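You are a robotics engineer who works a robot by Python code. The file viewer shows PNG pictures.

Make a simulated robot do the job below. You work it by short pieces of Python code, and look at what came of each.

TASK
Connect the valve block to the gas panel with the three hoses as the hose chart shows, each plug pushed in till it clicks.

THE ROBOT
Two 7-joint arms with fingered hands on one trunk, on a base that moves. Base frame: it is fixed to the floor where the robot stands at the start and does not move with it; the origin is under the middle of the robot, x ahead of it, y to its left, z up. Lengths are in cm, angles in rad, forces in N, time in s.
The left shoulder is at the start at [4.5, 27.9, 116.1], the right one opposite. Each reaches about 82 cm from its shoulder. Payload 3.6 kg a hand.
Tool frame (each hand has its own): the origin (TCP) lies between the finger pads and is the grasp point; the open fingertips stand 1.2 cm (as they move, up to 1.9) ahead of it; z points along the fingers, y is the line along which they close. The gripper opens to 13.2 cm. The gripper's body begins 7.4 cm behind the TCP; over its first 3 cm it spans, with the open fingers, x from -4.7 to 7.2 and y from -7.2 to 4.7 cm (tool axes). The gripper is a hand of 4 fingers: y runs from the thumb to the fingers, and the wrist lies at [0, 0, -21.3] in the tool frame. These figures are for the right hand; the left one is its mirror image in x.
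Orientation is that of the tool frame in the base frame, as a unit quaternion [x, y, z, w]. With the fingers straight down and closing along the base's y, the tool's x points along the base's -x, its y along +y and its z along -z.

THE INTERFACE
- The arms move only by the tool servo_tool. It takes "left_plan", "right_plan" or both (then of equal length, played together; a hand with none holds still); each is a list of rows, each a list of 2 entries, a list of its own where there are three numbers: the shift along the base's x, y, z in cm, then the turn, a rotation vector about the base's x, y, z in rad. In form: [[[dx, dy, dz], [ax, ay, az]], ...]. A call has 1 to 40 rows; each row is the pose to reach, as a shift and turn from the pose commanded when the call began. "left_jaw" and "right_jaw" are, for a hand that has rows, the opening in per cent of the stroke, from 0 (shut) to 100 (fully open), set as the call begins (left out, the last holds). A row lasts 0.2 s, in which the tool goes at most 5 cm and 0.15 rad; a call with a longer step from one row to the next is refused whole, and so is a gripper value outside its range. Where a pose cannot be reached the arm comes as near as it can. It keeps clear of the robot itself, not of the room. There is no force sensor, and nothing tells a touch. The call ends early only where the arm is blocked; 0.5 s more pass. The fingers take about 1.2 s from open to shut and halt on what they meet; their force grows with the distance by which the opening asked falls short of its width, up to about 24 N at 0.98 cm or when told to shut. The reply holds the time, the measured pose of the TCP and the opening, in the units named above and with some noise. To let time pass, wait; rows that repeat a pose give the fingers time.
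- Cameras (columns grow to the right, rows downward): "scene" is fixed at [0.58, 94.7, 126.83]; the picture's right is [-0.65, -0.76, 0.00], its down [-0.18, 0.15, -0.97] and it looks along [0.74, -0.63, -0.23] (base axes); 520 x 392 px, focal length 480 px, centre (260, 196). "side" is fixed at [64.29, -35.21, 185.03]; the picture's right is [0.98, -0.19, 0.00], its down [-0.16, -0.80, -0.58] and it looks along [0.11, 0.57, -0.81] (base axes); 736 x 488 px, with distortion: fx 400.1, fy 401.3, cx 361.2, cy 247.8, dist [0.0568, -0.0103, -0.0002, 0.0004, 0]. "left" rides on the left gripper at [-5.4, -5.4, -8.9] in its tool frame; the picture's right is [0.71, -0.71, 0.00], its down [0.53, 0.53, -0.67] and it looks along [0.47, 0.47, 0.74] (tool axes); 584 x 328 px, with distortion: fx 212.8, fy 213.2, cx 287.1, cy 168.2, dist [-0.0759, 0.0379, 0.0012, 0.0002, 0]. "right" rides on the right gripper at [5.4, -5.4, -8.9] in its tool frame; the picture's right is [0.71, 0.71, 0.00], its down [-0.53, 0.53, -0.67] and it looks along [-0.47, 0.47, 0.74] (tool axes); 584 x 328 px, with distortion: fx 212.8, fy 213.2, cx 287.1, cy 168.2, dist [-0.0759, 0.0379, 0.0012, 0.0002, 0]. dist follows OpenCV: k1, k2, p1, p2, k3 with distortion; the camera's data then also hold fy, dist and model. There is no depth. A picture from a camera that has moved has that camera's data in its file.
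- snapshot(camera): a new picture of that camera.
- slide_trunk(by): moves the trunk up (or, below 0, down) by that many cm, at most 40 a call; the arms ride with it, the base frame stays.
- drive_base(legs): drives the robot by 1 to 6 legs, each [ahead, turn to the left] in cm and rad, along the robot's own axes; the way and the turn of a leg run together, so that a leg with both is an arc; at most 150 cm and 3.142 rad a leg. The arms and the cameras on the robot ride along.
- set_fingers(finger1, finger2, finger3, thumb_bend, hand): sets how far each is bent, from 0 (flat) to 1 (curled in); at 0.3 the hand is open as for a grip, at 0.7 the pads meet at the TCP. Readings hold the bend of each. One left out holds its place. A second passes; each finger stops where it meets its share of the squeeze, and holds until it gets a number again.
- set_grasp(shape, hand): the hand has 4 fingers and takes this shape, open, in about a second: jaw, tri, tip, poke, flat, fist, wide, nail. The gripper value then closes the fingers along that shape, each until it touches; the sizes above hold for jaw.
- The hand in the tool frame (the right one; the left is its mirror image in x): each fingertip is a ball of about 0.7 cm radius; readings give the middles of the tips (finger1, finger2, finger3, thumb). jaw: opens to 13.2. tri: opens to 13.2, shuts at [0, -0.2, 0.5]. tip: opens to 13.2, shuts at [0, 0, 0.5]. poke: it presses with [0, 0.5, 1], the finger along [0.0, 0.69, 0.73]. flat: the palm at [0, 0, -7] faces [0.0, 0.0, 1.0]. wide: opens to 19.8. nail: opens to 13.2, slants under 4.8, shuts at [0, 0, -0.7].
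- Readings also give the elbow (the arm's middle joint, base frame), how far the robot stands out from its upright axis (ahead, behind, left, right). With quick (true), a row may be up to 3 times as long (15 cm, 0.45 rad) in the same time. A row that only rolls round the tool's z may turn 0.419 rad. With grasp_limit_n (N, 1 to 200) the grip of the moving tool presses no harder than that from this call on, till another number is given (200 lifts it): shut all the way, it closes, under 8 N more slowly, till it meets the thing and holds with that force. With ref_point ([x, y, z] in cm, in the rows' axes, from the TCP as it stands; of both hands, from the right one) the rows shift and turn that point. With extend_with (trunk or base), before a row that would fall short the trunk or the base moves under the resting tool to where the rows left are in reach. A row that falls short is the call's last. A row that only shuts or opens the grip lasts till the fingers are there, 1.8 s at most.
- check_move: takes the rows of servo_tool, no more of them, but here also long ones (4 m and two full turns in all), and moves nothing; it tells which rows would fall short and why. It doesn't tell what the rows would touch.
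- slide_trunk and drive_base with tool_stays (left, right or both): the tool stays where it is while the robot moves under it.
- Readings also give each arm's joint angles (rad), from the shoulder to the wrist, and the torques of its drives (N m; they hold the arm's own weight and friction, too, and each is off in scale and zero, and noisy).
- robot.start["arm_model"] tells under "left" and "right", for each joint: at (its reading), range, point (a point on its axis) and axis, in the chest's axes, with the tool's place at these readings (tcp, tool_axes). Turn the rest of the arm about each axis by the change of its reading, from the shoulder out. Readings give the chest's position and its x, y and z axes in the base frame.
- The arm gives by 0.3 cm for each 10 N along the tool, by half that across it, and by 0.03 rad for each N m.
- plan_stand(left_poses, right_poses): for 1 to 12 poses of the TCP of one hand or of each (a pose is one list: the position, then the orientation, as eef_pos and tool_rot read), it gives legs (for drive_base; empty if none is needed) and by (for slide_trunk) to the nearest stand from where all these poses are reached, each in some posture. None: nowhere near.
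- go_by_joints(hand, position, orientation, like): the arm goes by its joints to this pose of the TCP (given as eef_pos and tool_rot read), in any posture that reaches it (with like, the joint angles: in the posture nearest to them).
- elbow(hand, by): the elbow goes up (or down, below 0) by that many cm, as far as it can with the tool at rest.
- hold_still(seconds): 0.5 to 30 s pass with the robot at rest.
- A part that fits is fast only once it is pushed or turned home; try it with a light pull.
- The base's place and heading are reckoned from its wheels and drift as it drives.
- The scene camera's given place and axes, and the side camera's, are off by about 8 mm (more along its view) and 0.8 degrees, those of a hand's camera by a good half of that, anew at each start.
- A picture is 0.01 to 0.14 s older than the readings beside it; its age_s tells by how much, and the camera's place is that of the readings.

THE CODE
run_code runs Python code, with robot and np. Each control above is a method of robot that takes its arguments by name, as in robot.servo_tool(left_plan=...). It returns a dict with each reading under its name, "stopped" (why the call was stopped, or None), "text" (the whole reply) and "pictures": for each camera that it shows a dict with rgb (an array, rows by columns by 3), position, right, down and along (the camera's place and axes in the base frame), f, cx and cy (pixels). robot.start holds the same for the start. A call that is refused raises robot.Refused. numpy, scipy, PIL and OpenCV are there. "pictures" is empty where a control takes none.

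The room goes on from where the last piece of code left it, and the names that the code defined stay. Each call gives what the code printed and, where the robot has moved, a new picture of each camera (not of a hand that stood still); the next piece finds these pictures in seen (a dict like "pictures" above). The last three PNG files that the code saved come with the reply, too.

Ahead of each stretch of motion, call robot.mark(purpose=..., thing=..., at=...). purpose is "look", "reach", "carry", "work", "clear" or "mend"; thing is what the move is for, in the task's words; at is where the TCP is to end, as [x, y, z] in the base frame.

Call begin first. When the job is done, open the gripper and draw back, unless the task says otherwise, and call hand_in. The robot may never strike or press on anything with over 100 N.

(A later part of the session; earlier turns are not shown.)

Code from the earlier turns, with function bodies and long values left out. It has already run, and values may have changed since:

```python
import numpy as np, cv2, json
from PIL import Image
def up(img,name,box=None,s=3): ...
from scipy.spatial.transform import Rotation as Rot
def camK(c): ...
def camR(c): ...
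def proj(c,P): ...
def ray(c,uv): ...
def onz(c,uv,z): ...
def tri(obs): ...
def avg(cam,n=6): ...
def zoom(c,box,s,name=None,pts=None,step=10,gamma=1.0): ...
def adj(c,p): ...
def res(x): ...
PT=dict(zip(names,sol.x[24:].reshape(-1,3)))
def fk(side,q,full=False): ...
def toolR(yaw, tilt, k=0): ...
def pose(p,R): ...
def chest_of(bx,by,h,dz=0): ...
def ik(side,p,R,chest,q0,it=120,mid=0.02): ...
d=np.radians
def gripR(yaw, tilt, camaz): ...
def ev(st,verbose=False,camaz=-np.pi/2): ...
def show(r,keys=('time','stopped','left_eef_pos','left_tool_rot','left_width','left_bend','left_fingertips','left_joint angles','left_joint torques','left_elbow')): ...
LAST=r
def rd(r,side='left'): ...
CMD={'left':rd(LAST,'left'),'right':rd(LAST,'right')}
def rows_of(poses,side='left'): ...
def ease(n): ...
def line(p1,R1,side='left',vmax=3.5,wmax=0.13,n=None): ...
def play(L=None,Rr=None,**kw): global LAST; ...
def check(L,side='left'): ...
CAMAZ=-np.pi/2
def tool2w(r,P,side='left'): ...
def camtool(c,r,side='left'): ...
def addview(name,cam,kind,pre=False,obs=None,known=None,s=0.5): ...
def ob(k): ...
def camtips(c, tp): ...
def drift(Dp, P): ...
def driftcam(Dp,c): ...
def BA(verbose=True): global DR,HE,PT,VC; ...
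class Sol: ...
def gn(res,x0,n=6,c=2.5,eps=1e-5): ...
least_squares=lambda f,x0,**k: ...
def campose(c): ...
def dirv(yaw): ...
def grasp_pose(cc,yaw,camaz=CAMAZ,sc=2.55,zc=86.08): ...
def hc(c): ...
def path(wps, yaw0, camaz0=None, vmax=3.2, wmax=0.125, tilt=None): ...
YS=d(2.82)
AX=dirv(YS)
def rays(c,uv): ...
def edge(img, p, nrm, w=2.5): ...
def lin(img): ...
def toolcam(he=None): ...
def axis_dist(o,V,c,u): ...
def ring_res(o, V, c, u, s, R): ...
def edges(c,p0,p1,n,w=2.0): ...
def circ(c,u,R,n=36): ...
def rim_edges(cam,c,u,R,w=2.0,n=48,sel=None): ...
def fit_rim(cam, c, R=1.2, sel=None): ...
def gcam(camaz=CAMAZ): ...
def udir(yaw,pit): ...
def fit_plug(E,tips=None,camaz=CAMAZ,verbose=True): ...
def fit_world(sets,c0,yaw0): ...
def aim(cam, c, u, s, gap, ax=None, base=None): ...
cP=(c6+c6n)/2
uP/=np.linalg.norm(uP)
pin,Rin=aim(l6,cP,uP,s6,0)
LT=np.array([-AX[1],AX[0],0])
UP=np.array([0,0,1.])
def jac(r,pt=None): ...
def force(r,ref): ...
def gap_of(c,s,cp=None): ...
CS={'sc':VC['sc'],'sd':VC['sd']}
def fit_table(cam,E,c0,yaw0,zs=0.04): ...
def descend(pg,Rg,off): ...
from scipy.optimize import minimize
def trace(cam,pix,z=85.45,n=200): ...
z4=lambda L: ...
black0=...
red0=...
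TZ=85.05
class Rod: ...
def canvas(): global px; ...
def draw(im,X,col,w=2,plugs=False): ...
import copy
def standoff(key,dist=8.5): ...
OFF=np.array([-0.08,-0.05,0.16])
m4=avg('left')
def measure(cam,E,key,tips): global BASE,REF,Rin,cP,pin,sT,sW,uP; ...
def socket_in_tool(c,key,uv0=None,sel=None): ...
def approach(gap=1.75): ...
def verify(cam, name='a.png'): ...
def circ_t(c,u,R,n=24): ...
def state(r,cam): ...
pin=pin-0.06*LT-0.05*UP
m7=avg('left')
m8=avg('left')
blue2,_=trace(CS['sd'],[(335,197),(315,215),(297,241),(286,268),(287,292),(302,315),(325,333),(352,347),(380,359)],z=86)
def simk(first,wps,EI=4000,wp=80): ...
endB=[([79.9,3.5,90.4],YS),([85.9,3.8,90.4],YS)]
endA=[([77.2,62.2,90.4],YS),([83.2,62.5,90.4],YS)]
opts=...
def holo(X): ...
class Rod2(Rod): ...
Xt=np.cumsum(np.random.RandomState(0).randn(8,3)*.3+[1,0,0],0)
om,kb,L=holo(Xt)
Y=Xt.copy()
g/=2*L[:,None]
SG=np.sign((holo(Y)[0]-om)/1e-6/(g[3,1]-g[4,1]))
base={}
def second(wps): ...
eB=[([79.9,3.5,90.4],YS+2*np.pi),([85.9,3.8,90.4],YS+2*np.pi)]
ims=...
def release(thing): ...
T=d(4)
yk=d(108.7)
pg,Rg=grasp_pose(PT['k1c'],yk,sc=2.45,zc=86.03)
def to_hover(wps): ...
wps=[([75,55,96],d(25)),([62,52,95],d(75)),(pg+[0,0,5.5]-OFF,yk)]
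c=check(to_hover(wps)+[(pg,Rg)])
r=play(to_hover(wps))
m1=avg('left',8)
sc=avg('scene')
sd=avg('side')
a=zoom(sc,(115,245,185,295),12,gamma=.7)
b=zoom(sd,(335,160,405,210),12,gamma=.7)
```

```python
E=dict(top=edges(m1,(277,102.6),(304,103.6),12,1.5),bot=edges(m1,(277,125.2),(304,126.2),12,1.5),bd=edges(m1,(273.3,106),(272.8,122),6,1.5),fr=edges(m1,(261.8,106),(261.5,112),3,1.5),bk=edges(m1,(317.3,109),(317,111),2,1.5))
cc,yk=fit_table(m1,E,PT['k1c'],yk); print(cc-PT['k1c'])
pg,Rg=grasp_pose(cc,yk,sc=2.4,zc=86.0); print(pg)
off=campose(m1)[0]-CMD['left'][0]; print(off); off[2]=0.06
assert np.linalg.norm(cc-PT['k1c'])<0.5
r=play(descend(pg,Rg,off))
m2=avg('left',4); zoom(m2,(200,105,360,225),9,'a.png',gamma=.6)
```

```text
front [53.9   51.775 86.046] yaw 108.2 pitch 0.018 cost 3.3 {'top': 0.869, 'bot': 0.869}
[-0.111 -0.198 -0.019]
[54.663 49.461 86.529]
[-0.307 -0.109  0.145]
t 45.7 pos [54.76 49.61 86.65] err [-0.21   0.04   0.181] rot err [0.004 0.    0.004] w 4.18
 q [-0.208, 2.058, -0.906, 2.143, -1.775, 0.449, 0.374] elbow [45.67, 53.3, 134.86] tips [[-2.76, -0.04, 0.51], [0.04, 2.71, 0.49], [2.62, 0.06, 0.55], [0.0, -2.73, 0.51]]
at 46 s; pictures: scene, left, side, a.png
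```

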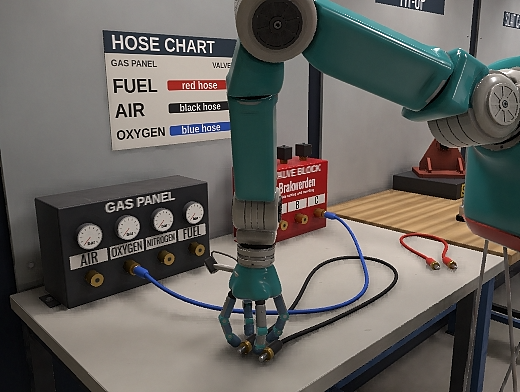

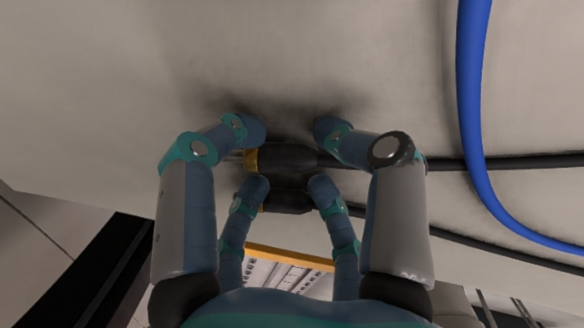

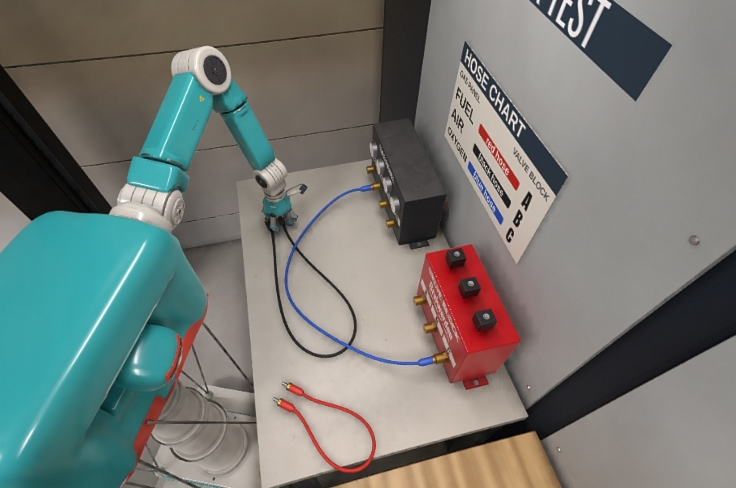

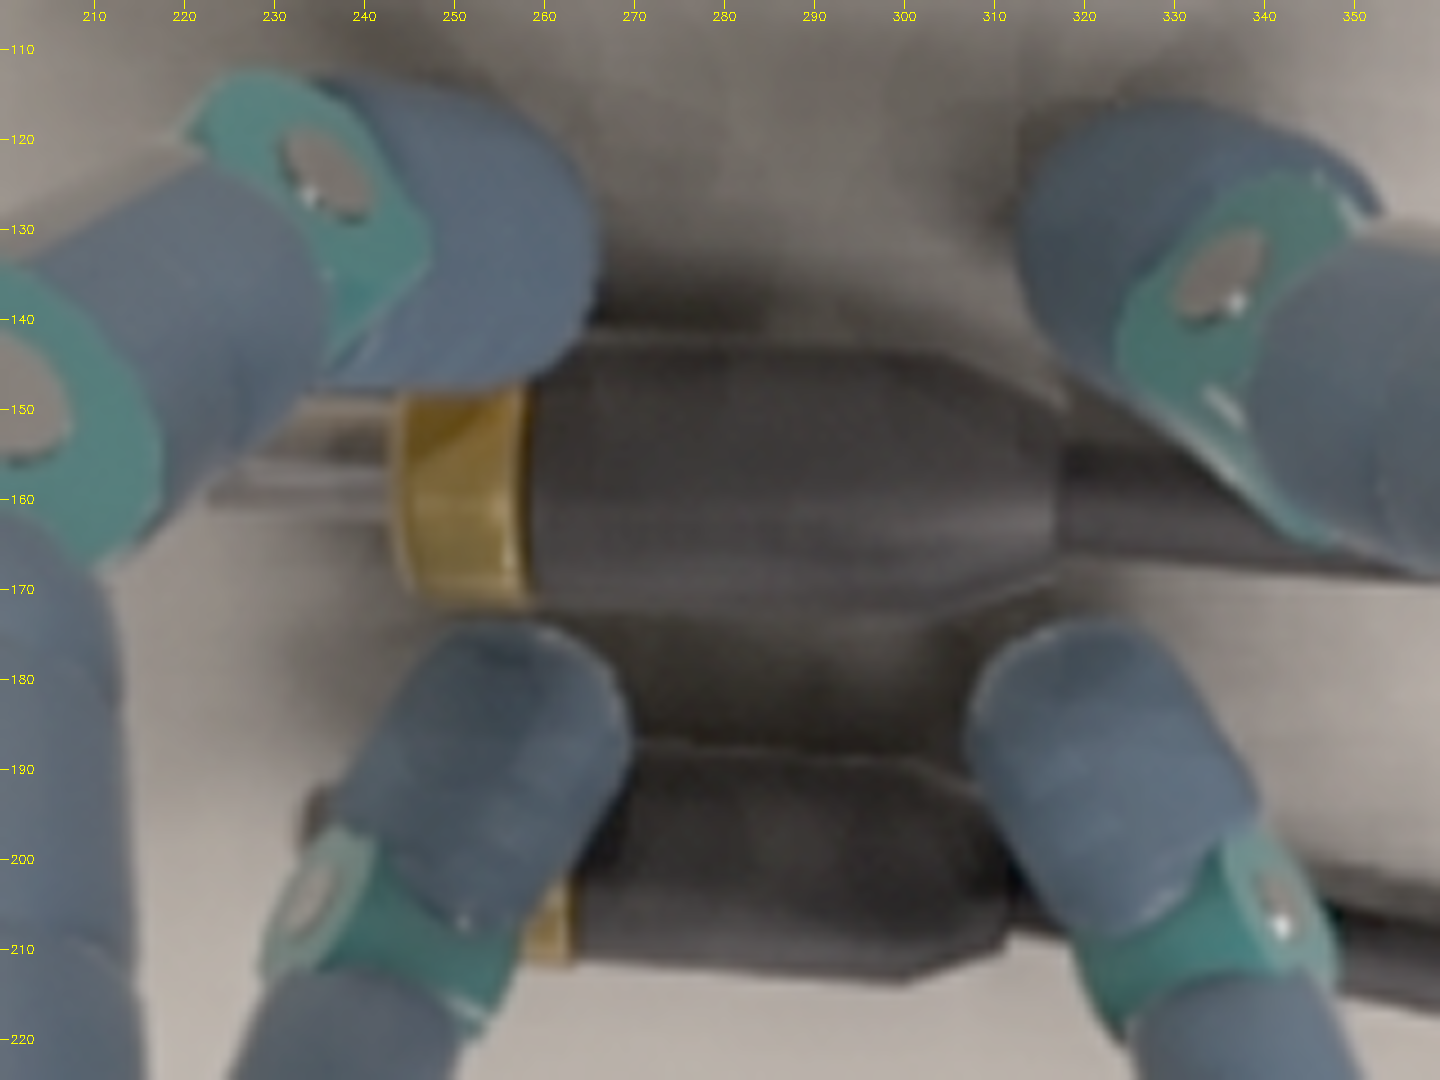

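```python
pS=standoff('AIR'); p0=CMD['left'][0]; OFF=np.array([-0.15,-0.03,0.12])
Lp=path([(p0+[0,0.1,1.0],yk),(p0+[0.3,1.5,3.0],yk-d(6)),([59,57,90.5],d(70)),([68,61.5,91.2],d(25)),(pS-OFF,YS)],yk)
c=check(Lp+[(pS+AX*7.2,Lp[-1][1])]); assert 'every row' in c['text']
r=play([CMD['left']]*2,left_jaw=0)
assert 1.9<r['left_width']<3.2
robot.mark(purpose='carry',thing='black hose plug to gas panel socket AIR',at=[float(v) for v in standoff('AIR',2.5)])
r=play(Lp)
m4=avg('left',10); ST=r
zoom(m4,(120,110,345,210),7,'a.png',gamma=.6)
```

```text
left hand would fall short: row 20 (row 20: the arm is stretched; short by 0.7 cm and 0.0 rad; the last pose is in reach with the trunk moved by -5.0 cm; with extend_with the robot looks for a place from which the rows are in reach)
left fingertips at the last pose, as now bent (base frame): [[85.8, 60.7, 90.7], [85.7, 64.5, 90.7], [81.9, 64.3, 90.4], [82.0, 60.5, 90.4]]
Traceback (most recent call last):
  File "code52", line 4, in <module>
    c=check(Lp+[(pS+AX*7.2,Lp[-1][1])]); assert 'every row' in c['text']
                                                ^^^^^^^^^^^^^^^^^^^^^^^^
AssertionError
at 46 s; pictures: scene, side
```

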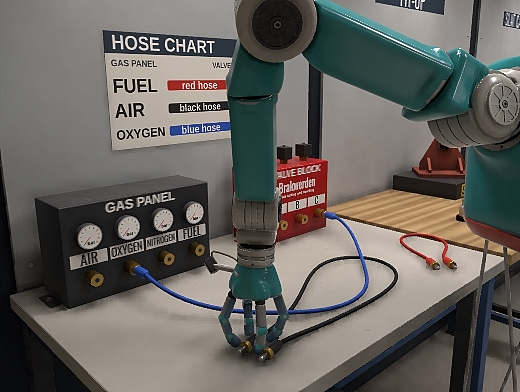

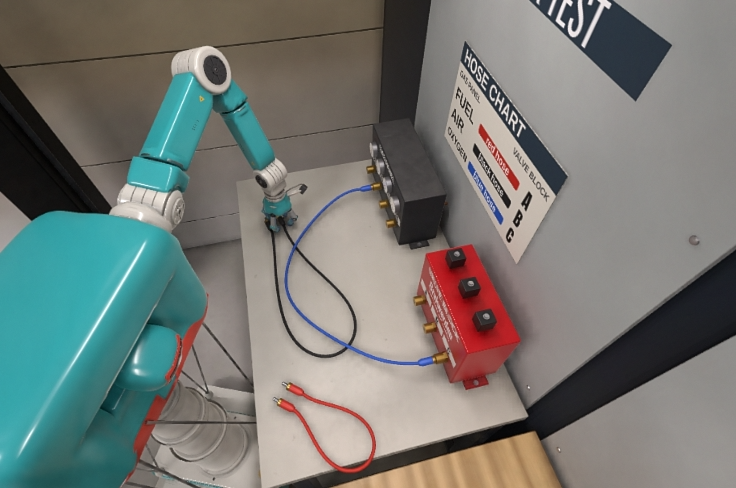

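```python
def chest_now(dz=0): return np.array(LAST['chest position'])+[0,0,dz],np.array(LAST['chest axes']).T
pE=pS+AX*7.2
for tl in (4,8,12):
    Rt=gripR(YS,d(tl),CAMAZ)
    print(tl,robot.check_move(left_plan=rows_of(Lp+[(pE,Rt)]))['text'].split('\n')[0])
    for dz in (0,-5,-8,-12):
        q,err,mg,el=ik('left',pE,Rt,chest_now(dz),[0.42,1.5,-.8,1.1,-1.4,1.0,-2.4],it=40); print('   dz',dz,'err %.2f'%err,np.round(q,2))
# the later way of the outer black plug, camera on its left
wp2=[([50.8,48.4,86.5],d(85)),([50.8,48,90.5],d(95)),([51,42,96],d(160)),([54,28,101],d(225)),([59,12,101],d(290)),([68,4,96],d(340)),([79.5,3.5,91],d(363)),([86.6,3.8,91],d(363))]
for dz in (0,-6):
    q=np.array([-0.2,2.05,-.9,2.14,-1.8,.45,-2.6]); print('dz',dz)
    for i in range(len(wp2)-1):
        for s in (0.25,.5,.75,1):
            p=np.array(wp2[i][0])*(1-s)+np.array(wp2[i+1][0])*s; y=wp2[i][1]*(1-s)+wp2[i+1][1]*s
            q,err,mg,el=ik('left',p,gripR(y,T,np.pi/2),chest_now(dz),q,it=25)
        print('  ',p,'err %.2f'%err,'m %.2f j%d'%(mg.min(),mg.argmin()+1),np.round(q,2))
```

```text
4 left hand would fall short: row 20 (row 20: the arm is stretched; short by 0.7 cm and 0.0 rad; the last pose is in reach with the trunk moved by -5.0 cm; with extend_with the robot looks for a place from which the rows are in reach)
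   dz 0 err 1.30 [ 0.74  1.27 -0.85  0.34 -1.46  1.31 -2.77]
   dz -5 err 0.11 [ 0.9   1.27 -0.97  0.19 -1.44  1.39 -2.86]
   dz -8 err 0.00 [ 0.9   1.36 -0.95  0.33 -1.45  1.43 -2.78]
   dz -12 err 0.00 [ 0.96  1.41 -0.97  0.38 -1.47  1.5  -2.76]
8 every row is in reach
   dz 0 err 0.00 [ 0.69  1.3  -0.86  0.4  -1.38  1.22 -2.77]
   dz -5 err 0.00 [ 0.69  1.43 -0.85  0.57 -1.38  1.28 -2.68]
   dz -8 err 0.00 [ 0.72  1.48 -0.85  0.61 -1.38  1.33 -2.65]
   dz -12 err 0.00 [ 0.79  1.53 -0.86  0.63 -1.41  1.41 -2.64]
12 every row is in reach
   dz 0 err 0.00 [ 0.54  1.39 -0.79  0.63 -1.35  1.11 -2.67]
   dz -5 err 0.00 [ 0.56  1.5  -0.78  0.73 -1.34  1.18 -2.61]
   dz -8 err 0.00 [ 0.58  1.55 -0.77  0.76 -1.34  1.23 -2.59]
   dz -12 err 0.00 [ 0.64  1.6  -0.77  0.78 -1.35  1.3  -2.58]
dz 0
   [50.8 48.  90.5] err 0.00 m 0.17 j4 [-0.36  2.28 -0.9   2.34 -2.11  0.25 -2.6 ]
   [51. 42. 96.] err 0.00 m 0.01 j4 [ 0.12  2.35 -1.05  2.5  -1.56  0.52 -1.89]
   [ 54  28 101] err 6.02 m 0.00 j4 [ 0.09  2.08 -0.34  2.51 -1.42  0.98 -0.31]
   [ 59  12 101] err 0.00 m 0.11 j4 [ 1.02  1.19 -0.97  2.4  -1.68  1.57  1.34]
   [68  4 96] err 0.00 m 0.59 j4 [ 1.31  0.94 -1.38  1.93 -1.74  1.37  2.08]
   [79.5  3.5 91. ] err 0.00 m 0.77 j6 [ 1.33  0.78 -1.5   1.37 -1.65  1.24  2.08]
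   [86.6  3.8 91. ] err 0.00 m 0.77 j6 [ 1.36  0.64 -1.51  0.92 -1.53  1.23  1.76]
dz -6
   [50.8 48.  90.5] err 3.68 m 0.00 j2 [-0.48  2.57 -0.91  2.4  -2.29 -0.07 -2.32]
   [51. 42. 96.] err 21.79 m 0.00 j2 [-0.33  2.57 -0.84  2.51 -2.86 -0.35 -0.33]
   [ 54  28 101] err 31.09 m 0.00 j2 [-0.06  2.57 -0.42  2.46 -2.86 -0.7   1.53]
   [ 59  12 101] err 29.16 m 0.00 j2 [-0.29  2.57  0.14  2.26 -2.86 -0.57  3.  ]
   [68  4 96] err 36.34 m 0.00 j2 [-0.62  2.57  0.14  2.08 -2.28 -0.28  3.  ]
   [79.5  3.5 91. ] err 45.78 m 0.00 j2 [-0.95  2.57  0.07  1.84 -2.   -0.24  3.  ]
   [86.6  3.8 91. ] err 51.48 m 0.00 j2 [-1.04  2.57 -0.    1.71 -2.06 -0.3   3.  ]
at 46 s; pictures: scene, side
```

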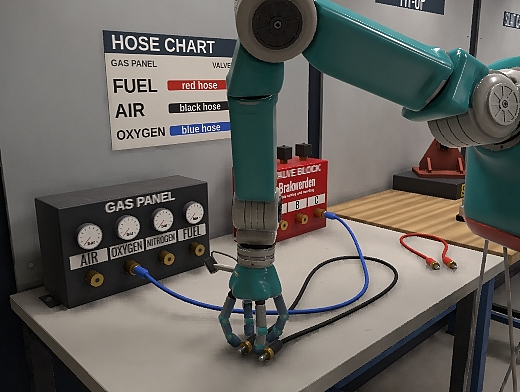

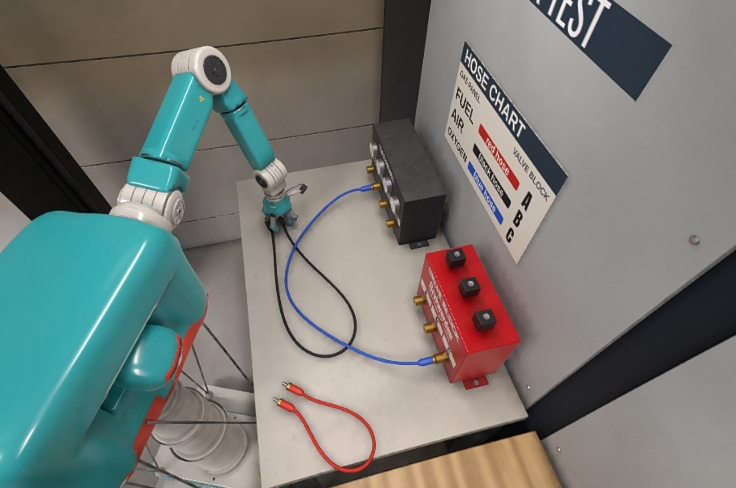

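```python
T=d(6); p0=CMD['left'][0]
r=play([(p0+[0,0,-0.03],gripR(yk,d(5.5),CAMAZ)),(p0+[0,0,-0.03],gripR(yk,T,CAMAZ))],left_jaw=0)
assert 1.9<r['left_width']<3.2
Lp=path([(p0+[0,0.1,1.0],yk),(p0+[0.3,1.5,3.0],yk-d(6)),([59,57,90.5],d(70)),([68,61.5,91.2],d(25)),(pS-OFF,YS)],yk)
robot.mark(purpose='carry',thing='black hose plug to gas panel socket AIR',at=[float(v) for v in standoff('AIR',2.5)])
r=play(Lp)
m4=avg('left',10); ST=r
zoom(m4,(120,110,345,210),7,'a.png',gamma=.6)
```

```text
t 46.9 pos [54.73 49.49 86.73] err [-0.24  -0.08   0.291] rot err [-0.003  0.001 -0.006] w 2.33
 q [-0.202, 2.047, -0.888, 2.152, -1.819, 0.499, 0.415] elbow [45.38, 53.18, 134.74] tips [[-1.91, -0.01, 0.62], [0.02, 2.1, 0.46], [1.85, -0.01, 0.67], [-0.02, -1.81, 0.46]]
t 51.2 pos [76.72 62.19 91.01] err [-0.204 -0.037  0.21 ] rot err [ 0.006 -0.     0.003] w 2.34
 q [0.386, 1.667, -0.998, 1.058, -1.108, 0.986, -2.52] elbow [49.72, 53.88, 124.6] tips [[-1.75, -0.05, 0.44], [0.0, 1.74, 0.39], [1.61, 0.05, 0.46], [0.02, -1.51, 0.39]]
at 51 s; pictures: scene, left, side, a.png
```

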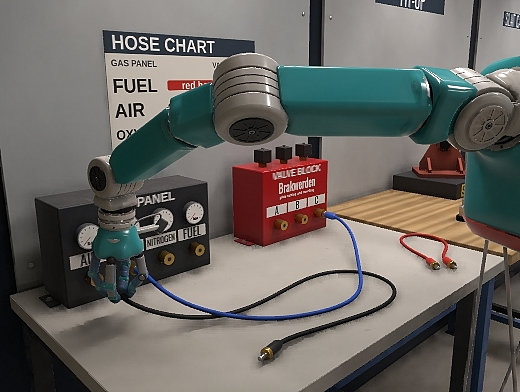

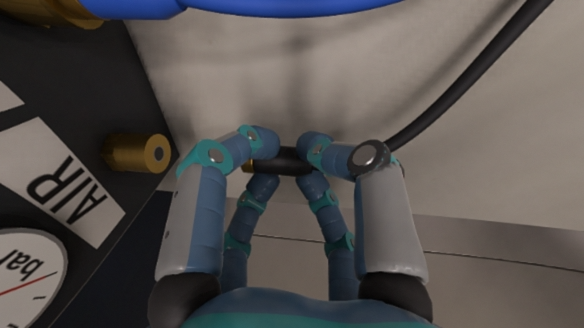

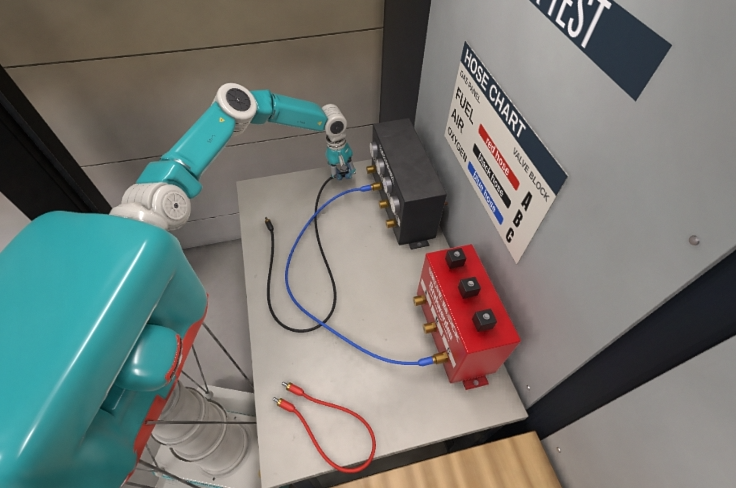

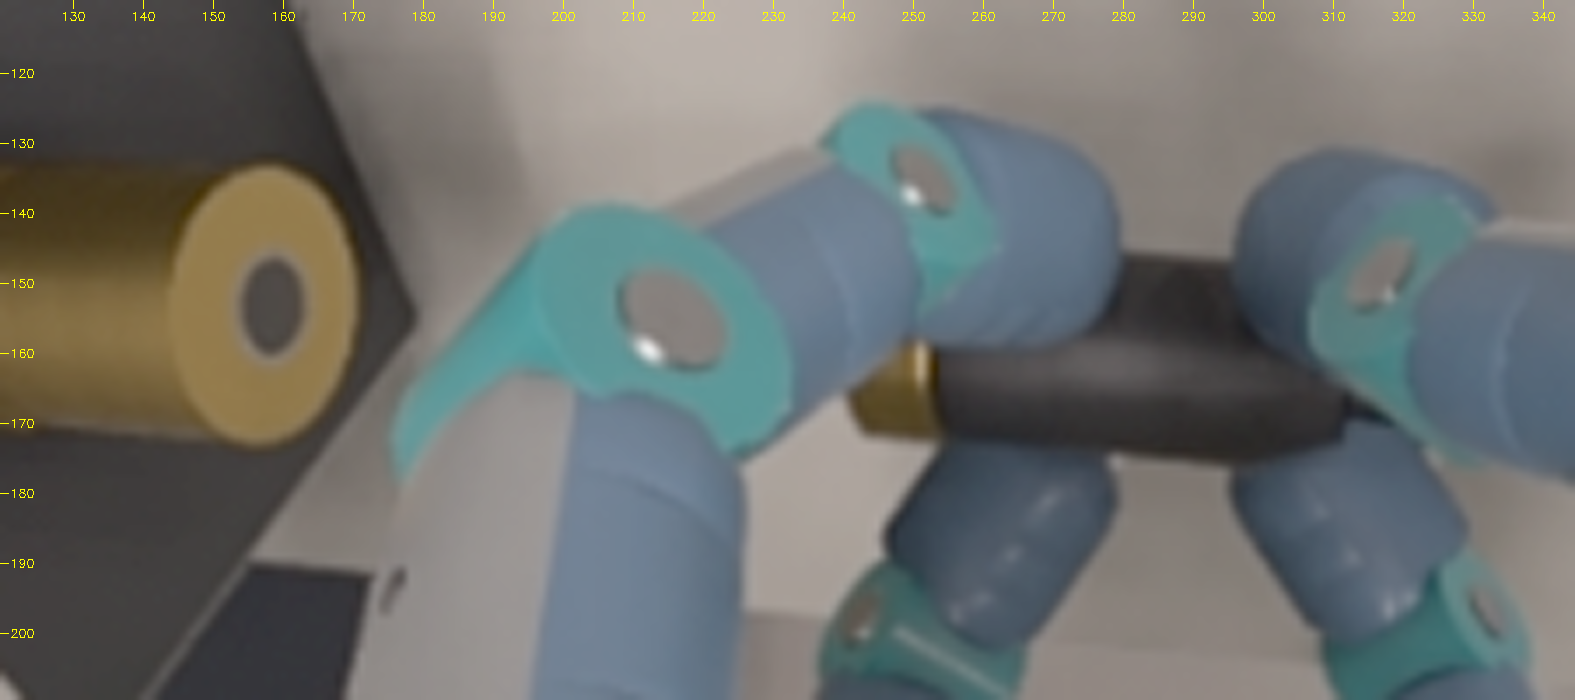

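```python
E=dict(top=edges(m4,(281.5,145.4),(293.5,146.6),8),bot=edges(m4,(280.5,174.6),(293,175.8),7),cb=edges(m4,(245,171.5),(252,172.1),4),bd=edges(m4,(252.7,160),(253.3,169),6,1.5),fr=edges(m4,(240.7,167),(241.7,169.5),2,1.5),bk=edges(m4,(311.5,170.3),(311.3,171.5),2,1.5))
measure(m4,E,'AIR',ST['left_fingertips'])
check(approach()+[(pin,Rin),(pin+1.2*AX,Rin)]);
```

```text
collar front [ 2.606  0.095 -1.001] yaw 0.000 pitch -0.136 axis at x=0 [ 0.     0.095 -0.644] tip [ 3.894  0.095 -1.177] cost 5.5
{'top': 0.861, 'bot': 0.862, 'cb': 0.915} {'bd': 0.69, 'fr': -0.01, 'bk': 4.03}
collar front [ 2.623  0.16  -1.072] yaw 0.000 pitch -0.133 axis at x=0 [ 0.     0.159 -0.721] tip [ 3.912  0.16  -1.244] cost 1.8
{'top': 0.869, 'bot': 0.868, 'cb': 0.917} {'bd': 0.69, 'fr': -0.01, 'bk': 4.06}
Traceback (most recent call last):
  File "code55", line 3, in <module>
    measure(m4,E,'AIR',ST['left_fingertips'])
    ~~~~~~~^^^^^^^^^^^^^^^^^^^^^^^^^^^^^^^^^^
  File "code43", line 7, in measure
    sT,_,Er=socket_in_tool(cam,key); p,R=campose(cam); sW=p+R@sT
            ~~~~~~~~~~~~~~^^^^^^^^^
  File "code44", line 8, in socket_in_tool
    ok=[i for i in range(1,n) if 25<st[i,4]<400 and np.linalg.norm(ce[i]-u)<12]; uv0=ce[min(ok,key=lambda i:np.linalg.norm(ce[i]-u))]
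                                                                                        ~~~^^^^^^^^^^^^^^^^^^^^^^^^^^^^^^^^^^^^^^^^^
ValueError: min() iterable argument is empty
at 51 s; pictures: none, as the robot has not moved
```

```python
def measure(cam,E,key,tips,uv0,camaz=CAMAZ,box=(120,110,345,210)):
    global cP,uP,sT,sW,pin,Rin
    c1,u1=fit_plug(E,tips,camaz); c2,u2=fit_plug(E,None,camaz)
    cP=(c1+c2)/2; uP=(u1+u2)/2; uP/=np.linalg.norm(uP)
    sT,_,Er=socket_in_tool(cam,key,uv0); p,R=campose(cam); sW=p+R@sT
    pin,Rin=aim(cam,cP,uP,sT,0); p0,R0=CMD['left']
    v=pin-p0; print('to go',v@AX,'left',v@LT,'up',v[2],'turn',Rot.from_matrix(Rin@R0.T).as_rotvec(),'off',p-p0)
    zoom(cam,box,7,'a.png',gamma=.6,pts=np.vstack([Er]+[e for e in E.values() if len(e)]))
measure(m4,E,'AIR',ST['left_fingertips'],(158.3,153.2))
check(approach()+[(pin,Rin),(pin+1.2*AX,Rin)]);
```

```text
collar front [ 2.606  0.095 -1.001] yaw 0.000 pitch -0.136 axis at x=0 [ 0.     0.095 -0.644] tip [ 3.894  0.095 -1.177] cost 5.5
{'top': 0.861, 'bot': 0.862, 'cb': 0.915} {'bd': 0.69, 'fr': -0.01, 'bk': 4.03}
collar front [ 2.623  0.16  -1.072] yaw 0.000 pitch -0.133 axis at x=0 [ 0.     0.159 -0.721] tip [ 3.912  0.16  -1.244] cost 1.8
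{'top': 0.869, 'bot': 0.868, 'cb': 0.917} {'bd': 0.69, 'fr': -0.01, 'bk': 4.06}
AIR seen at [85.14  62.805 90.391] R 1.265 vs map [-0.124  0.19   0.022]
to go 5.676495628393882 left 0.11456128098539332 up 0.05303509329066003 turn [ 0.002 -0.031 -0.004] off [-0.168 -0.08   0.214]
every row is in reach
left fingertips at the last pose, as now bent (base frame): [[84.9, 61.5, 90.7], [84.9, 64.0, 90.7], [82.5, 63.7, 90.4], [82.7, 61.5, 90.4]]
at 51 s; pictures: scene, side, a.png
```

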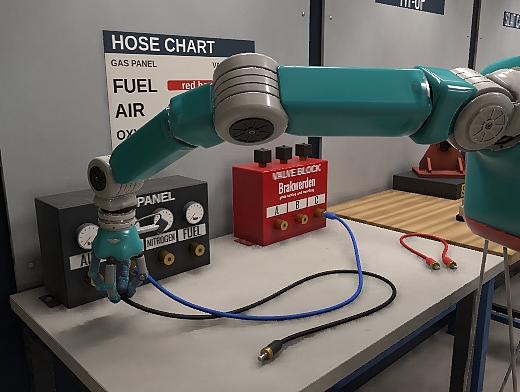

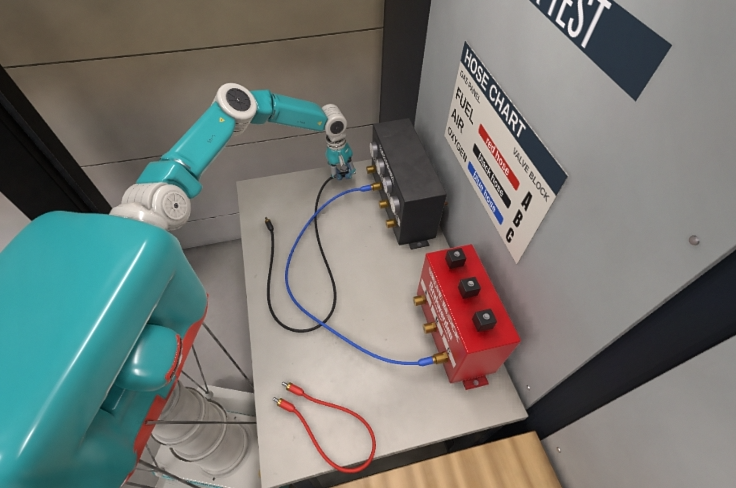

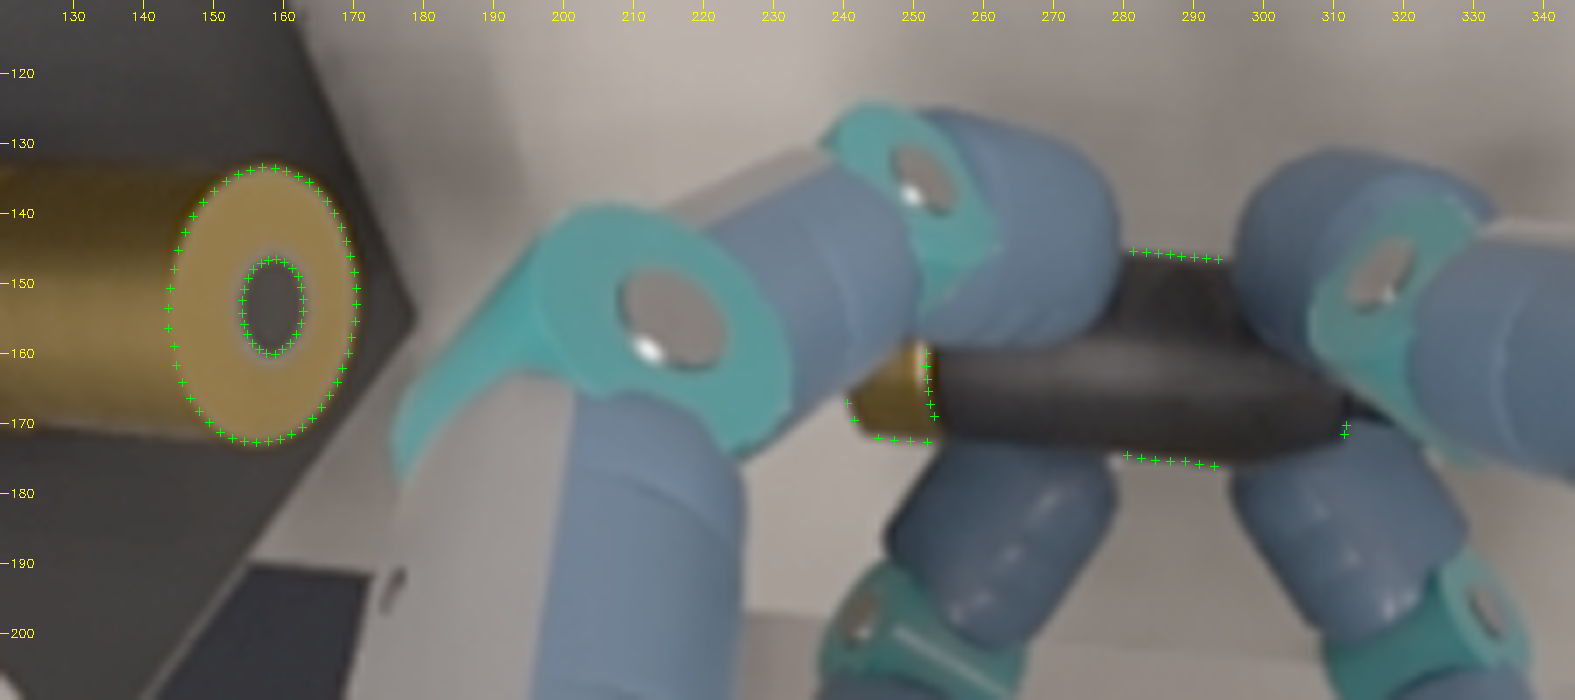

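```python
pin=pin-0.06*LT-0.03*UP
r=play(approach()); m5=avg('left'); REF=r
print(campose(m5)[0]-CMD['left'][0]); verify(m5)
```

```text
t 52.7 pos [80.77 62.35 90.96] err [-0.073 -0.125  0.137] rot err [0.003 0.005 0.003] w 2.34
 q [0.515, 1.529, -0.986, 0.827, -1.182, 1.077, -2.595] elbow [52.36, 52.45, 121.52] tips [[-1.75, -0.05, 0.44], [0.0, 1.74, 0.39], [1.61, 0.05, 0.46], [0.02, -1.51, 0.39]]
[-0.202 -0.123  0.082]
gap,left,up by readings [1.787 0.107 0.169]
socket top edge, seen minus aligned (px) [4.  4.  4.  4.  3.9 4.  4. ]
at 53 s; pictures: scene, left, side, a.png
```

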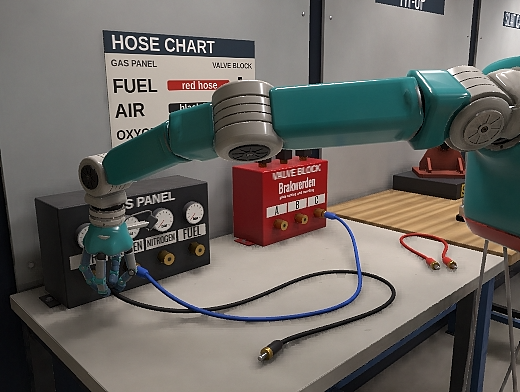

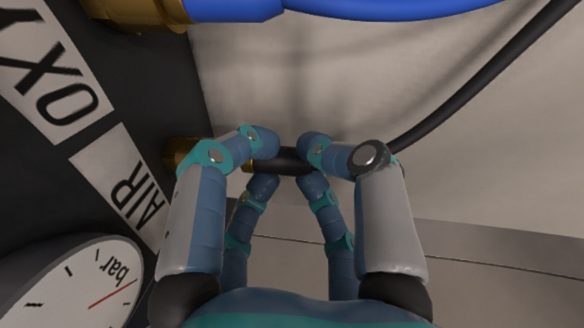

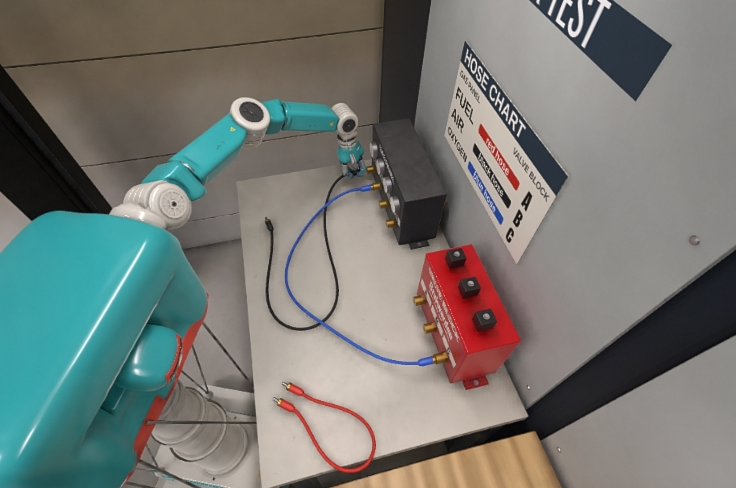

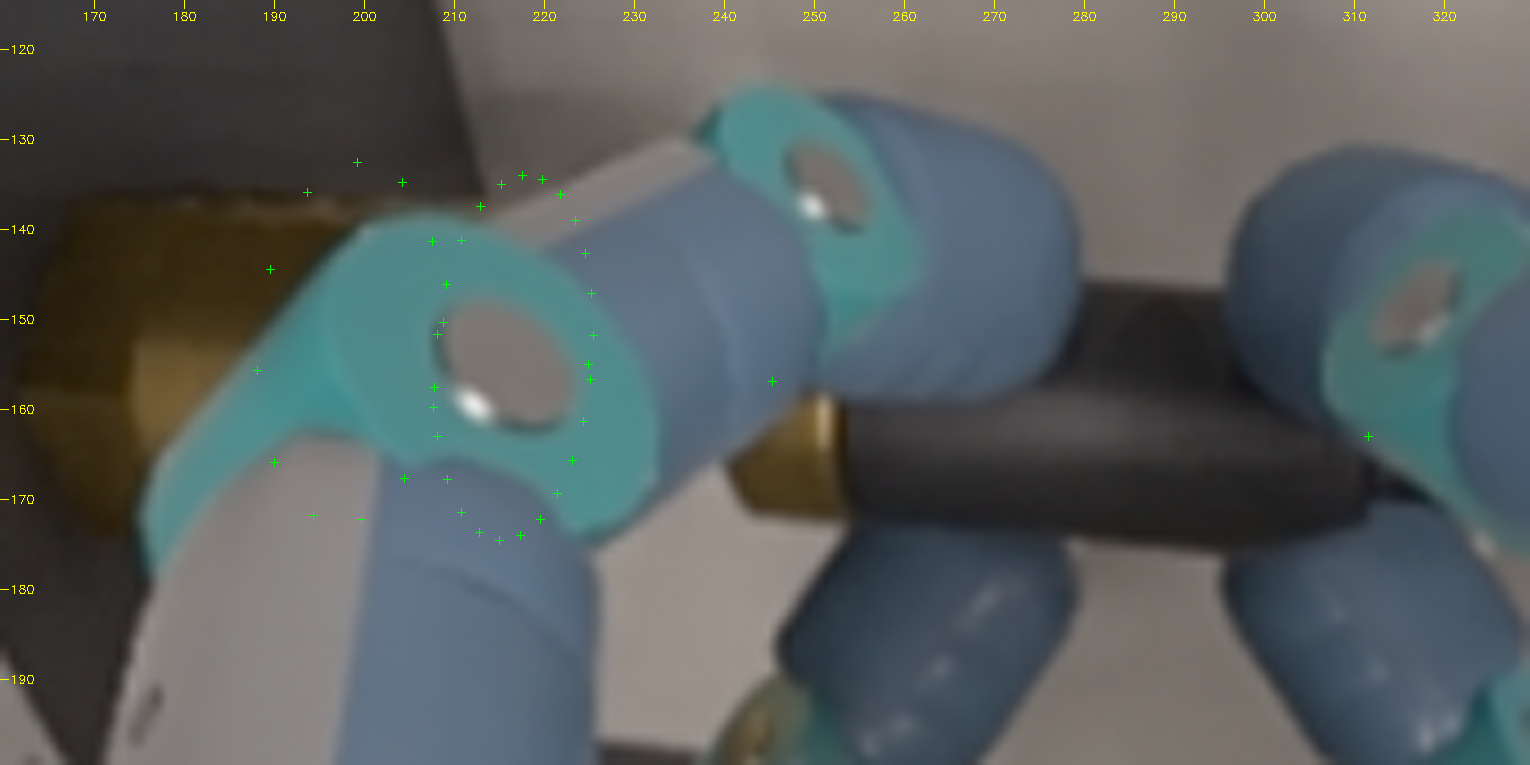

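```python
pin=pin+0.16*LT+0.19*UP
robot.mark(purpose='work',thing='push black plug into AIR till it clicks',at=[float(v) for v in pin])
r=play([(pin-AX*g,Rin) for g in (1.6,1.3,0.9,0.55,0.25)])
m6=avg('left'); state(r,m6); zoom(m6,(160,115,330,200),9,'a.png',gamma=.6)
```

```text
t 54.0 pos [81.83 62.46 91.21] err [-0.504 -0.248  0.197] rot err [0.    0.008 0.   ] w 2.33
 q [0.588, 1.461, -0.99, 0.689, -1.213, 1.138, -2.655] elbow [54.0, 50.84, 120.17] tips [[-1.75, -0.05, 0.44], [0.06, 1.74, 0.45], [1.54, -0.03, 0.41], [0.02, -1.51, 0.39]]
gap,left,up [ 0.819  0.02  -0.147] force along 7.3 left 2.2 up -0.7
at 54 s; pictures: scene, left, side, a.png
```

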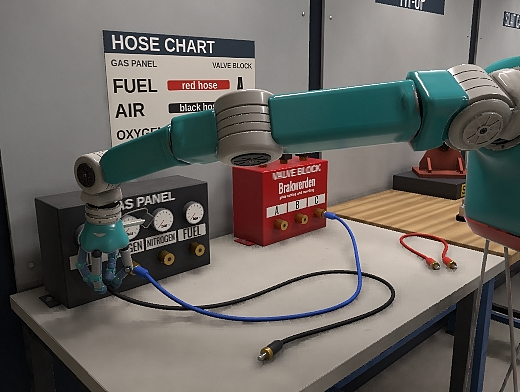

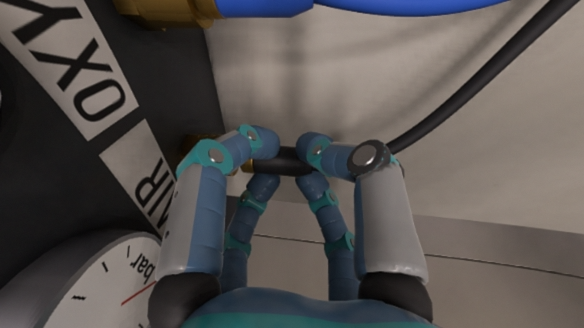

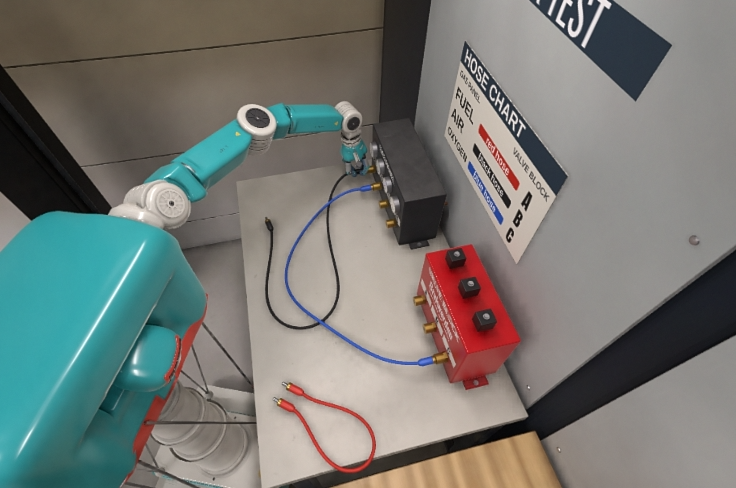

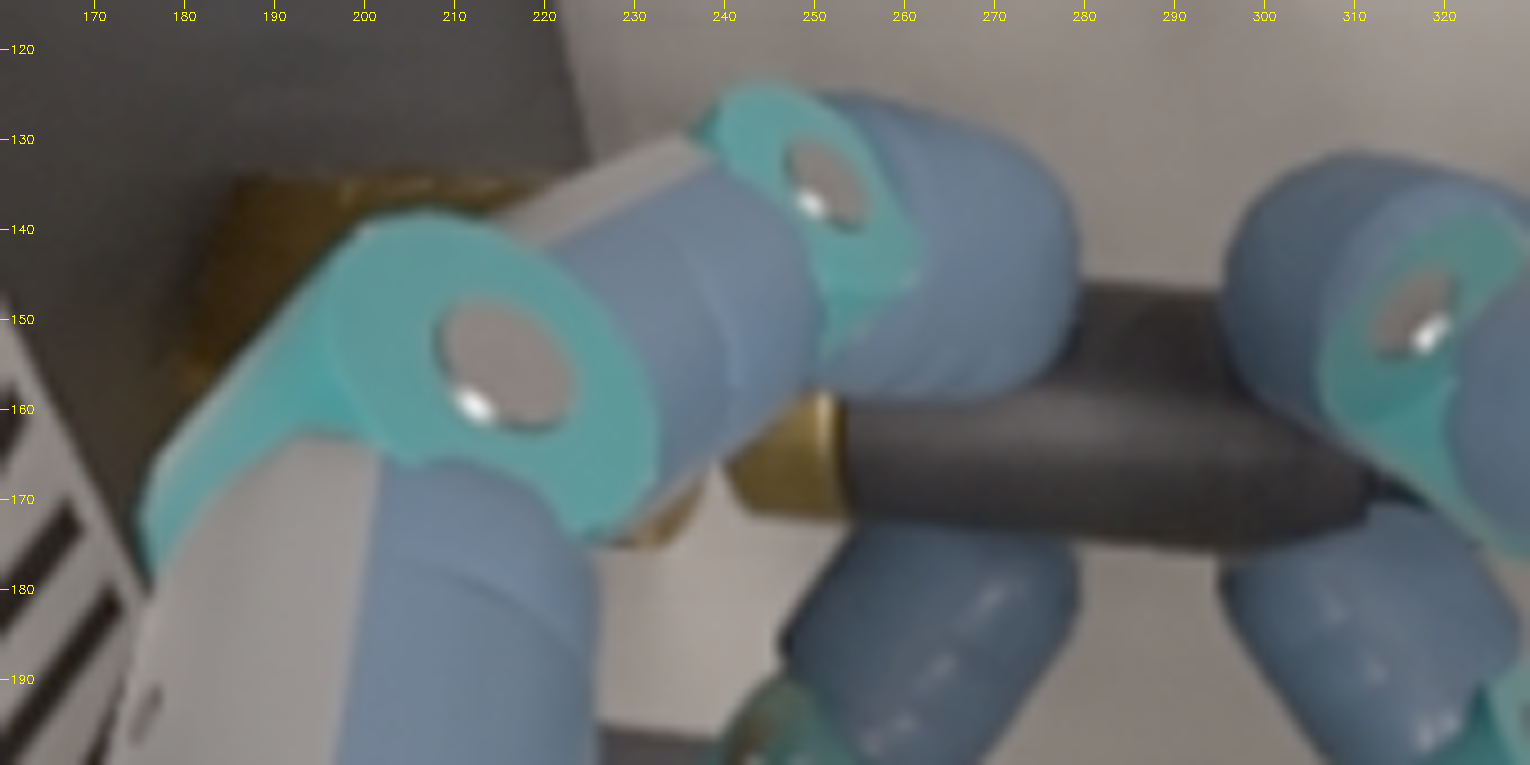

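```python
pin=pin-0.04*LT-0.03*UP
Lp=[(pin-AX*g,Rin) for g in (-0.1,-0.5,-0.85,-1.1)]
r=play(Lp)
m7=avg('left'); state(r,m7); zoom(m7,(160,115,330,200),9,'a.png',gamma=.6)
```

```text
t 55.0 pos [82.38 62.54 91.13] err [-1.304 -0.195  0.147] rot err [-0.001  0.022 -0.001] w 2.33
 q [0.661, 1.388, -1.002, 0.539, -1.246, 1.194, -2.717] elbow [55.22, 49.6, 119.24] tips [[-1.75, -0.05, 0.44], [0.06, 1.74, 0.45], [1.54, -0.03, 0.41], [0.02, -1.51, 0.39]]
gap,left,up [ 0.131 -0.091 -0.067] force along 25.4 left 6.5 up -3.1
at 55 s; pictures: scene, left, side, a.png
```

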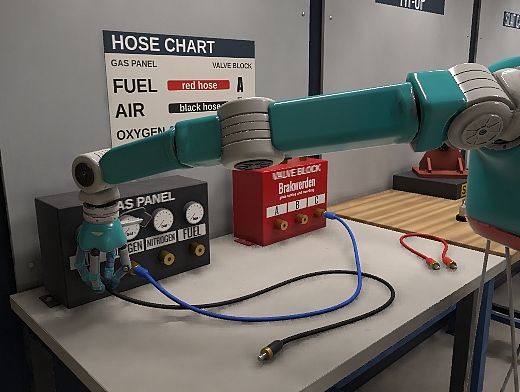

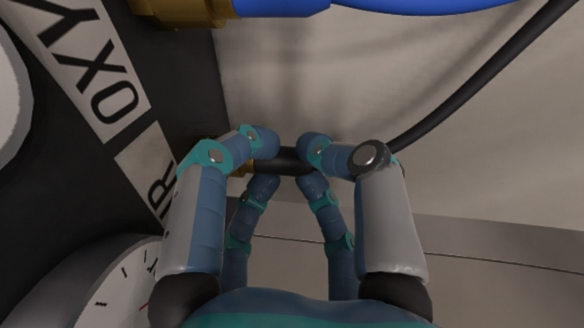

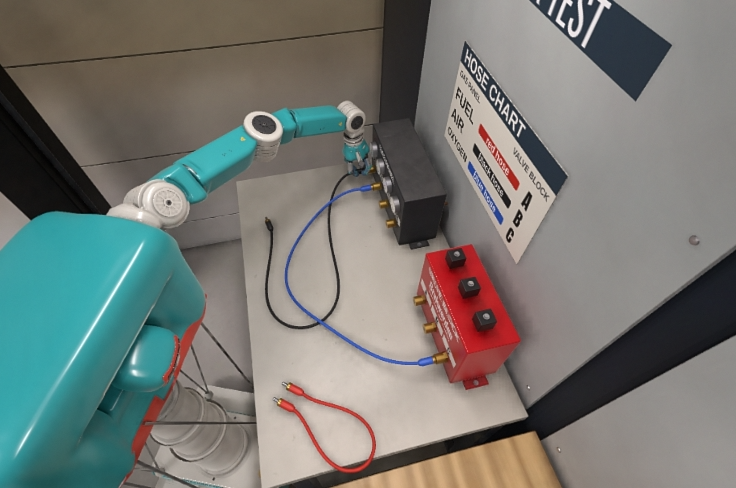

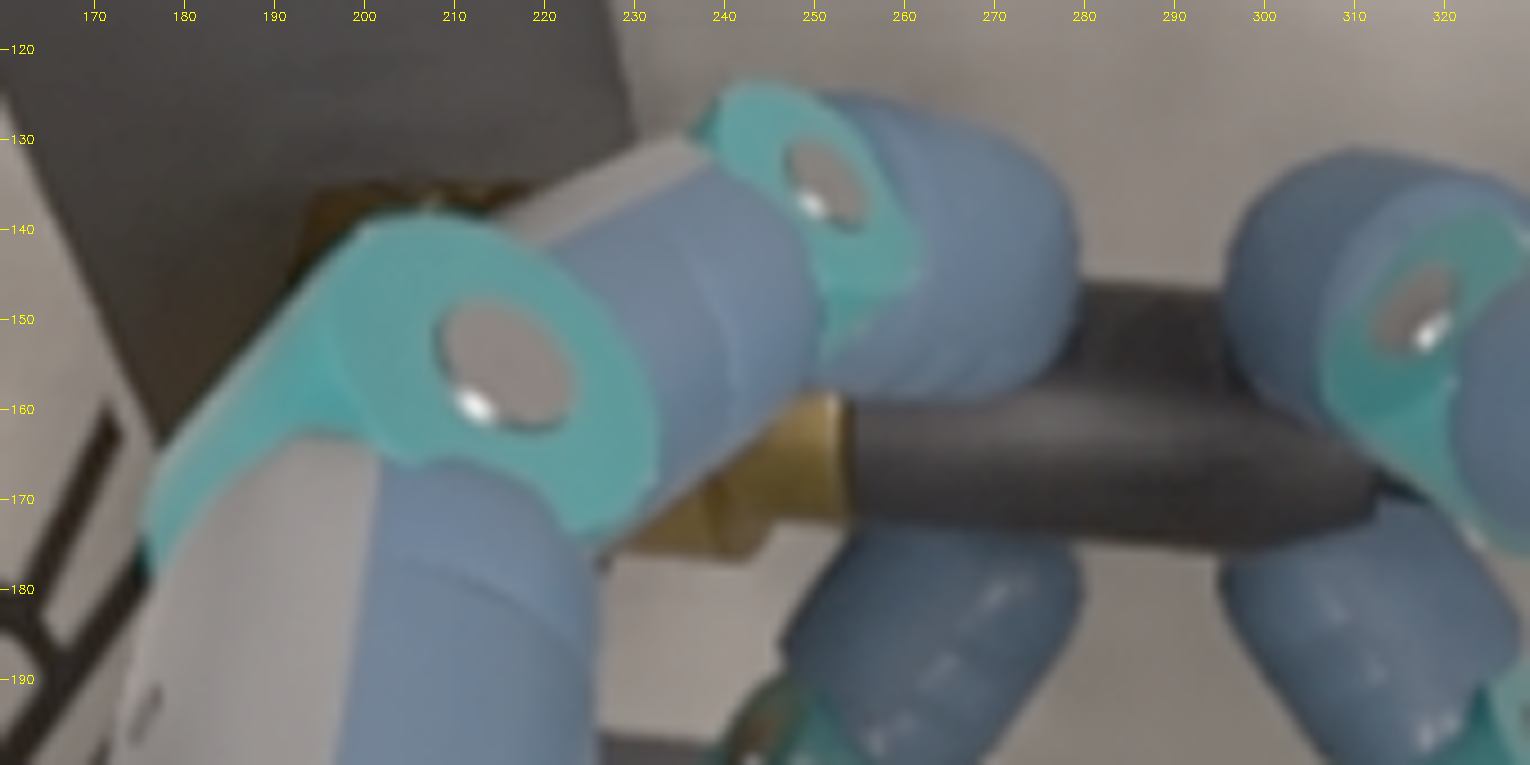

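```python
robot.mark(purpose='work',thing='light pull on black plug in AIR',at=[float(v) for v in pin-0.3*AX])
r=play([(pin-AX*g,Rin) for g in (-0.5,0.1,0.45,0.7)])
m8=avg('left'); state(r,m8)
Image.fromarray(np.vstack([zoom(m7,(190,140,330,195),9,gamma=.6),zoom(m8,(190,140,330,195),9,gamma=.6)])).save('a.png')
sc=avg('scene'); sd=avg('side')
a=zoom(sc,(245,325,300,370),14,gamma=.8); b=zoom(sd,(245,200,300,245),14,gamma=.8)
Image.fromarray(np.hstack([a,b])).save('b.png')
```

```text
t 56.0 pos [82.15 62.59 91.16] err [ 0.264 -0.056  0.177] rot err [ 0.003 -0.008  0.002] w 2.32
 q [0.579, 1.47, -0.983, 0.707, -1.211, 1.117, -2.642] elbow [53.53, 51.25, 120.35] tips [[-1.75, -0.05, 0.44], [0.06, 1.74, 0.45], [1.54, -0.03, 0.41], [0.02, -1.51, 0.39]]
gap,left,up [ 0.216  0.04  -0.081] force along -9.7 left -0.9 up -0.1
at 56 s; pictures: scene, right, side, a.png, b.png
```

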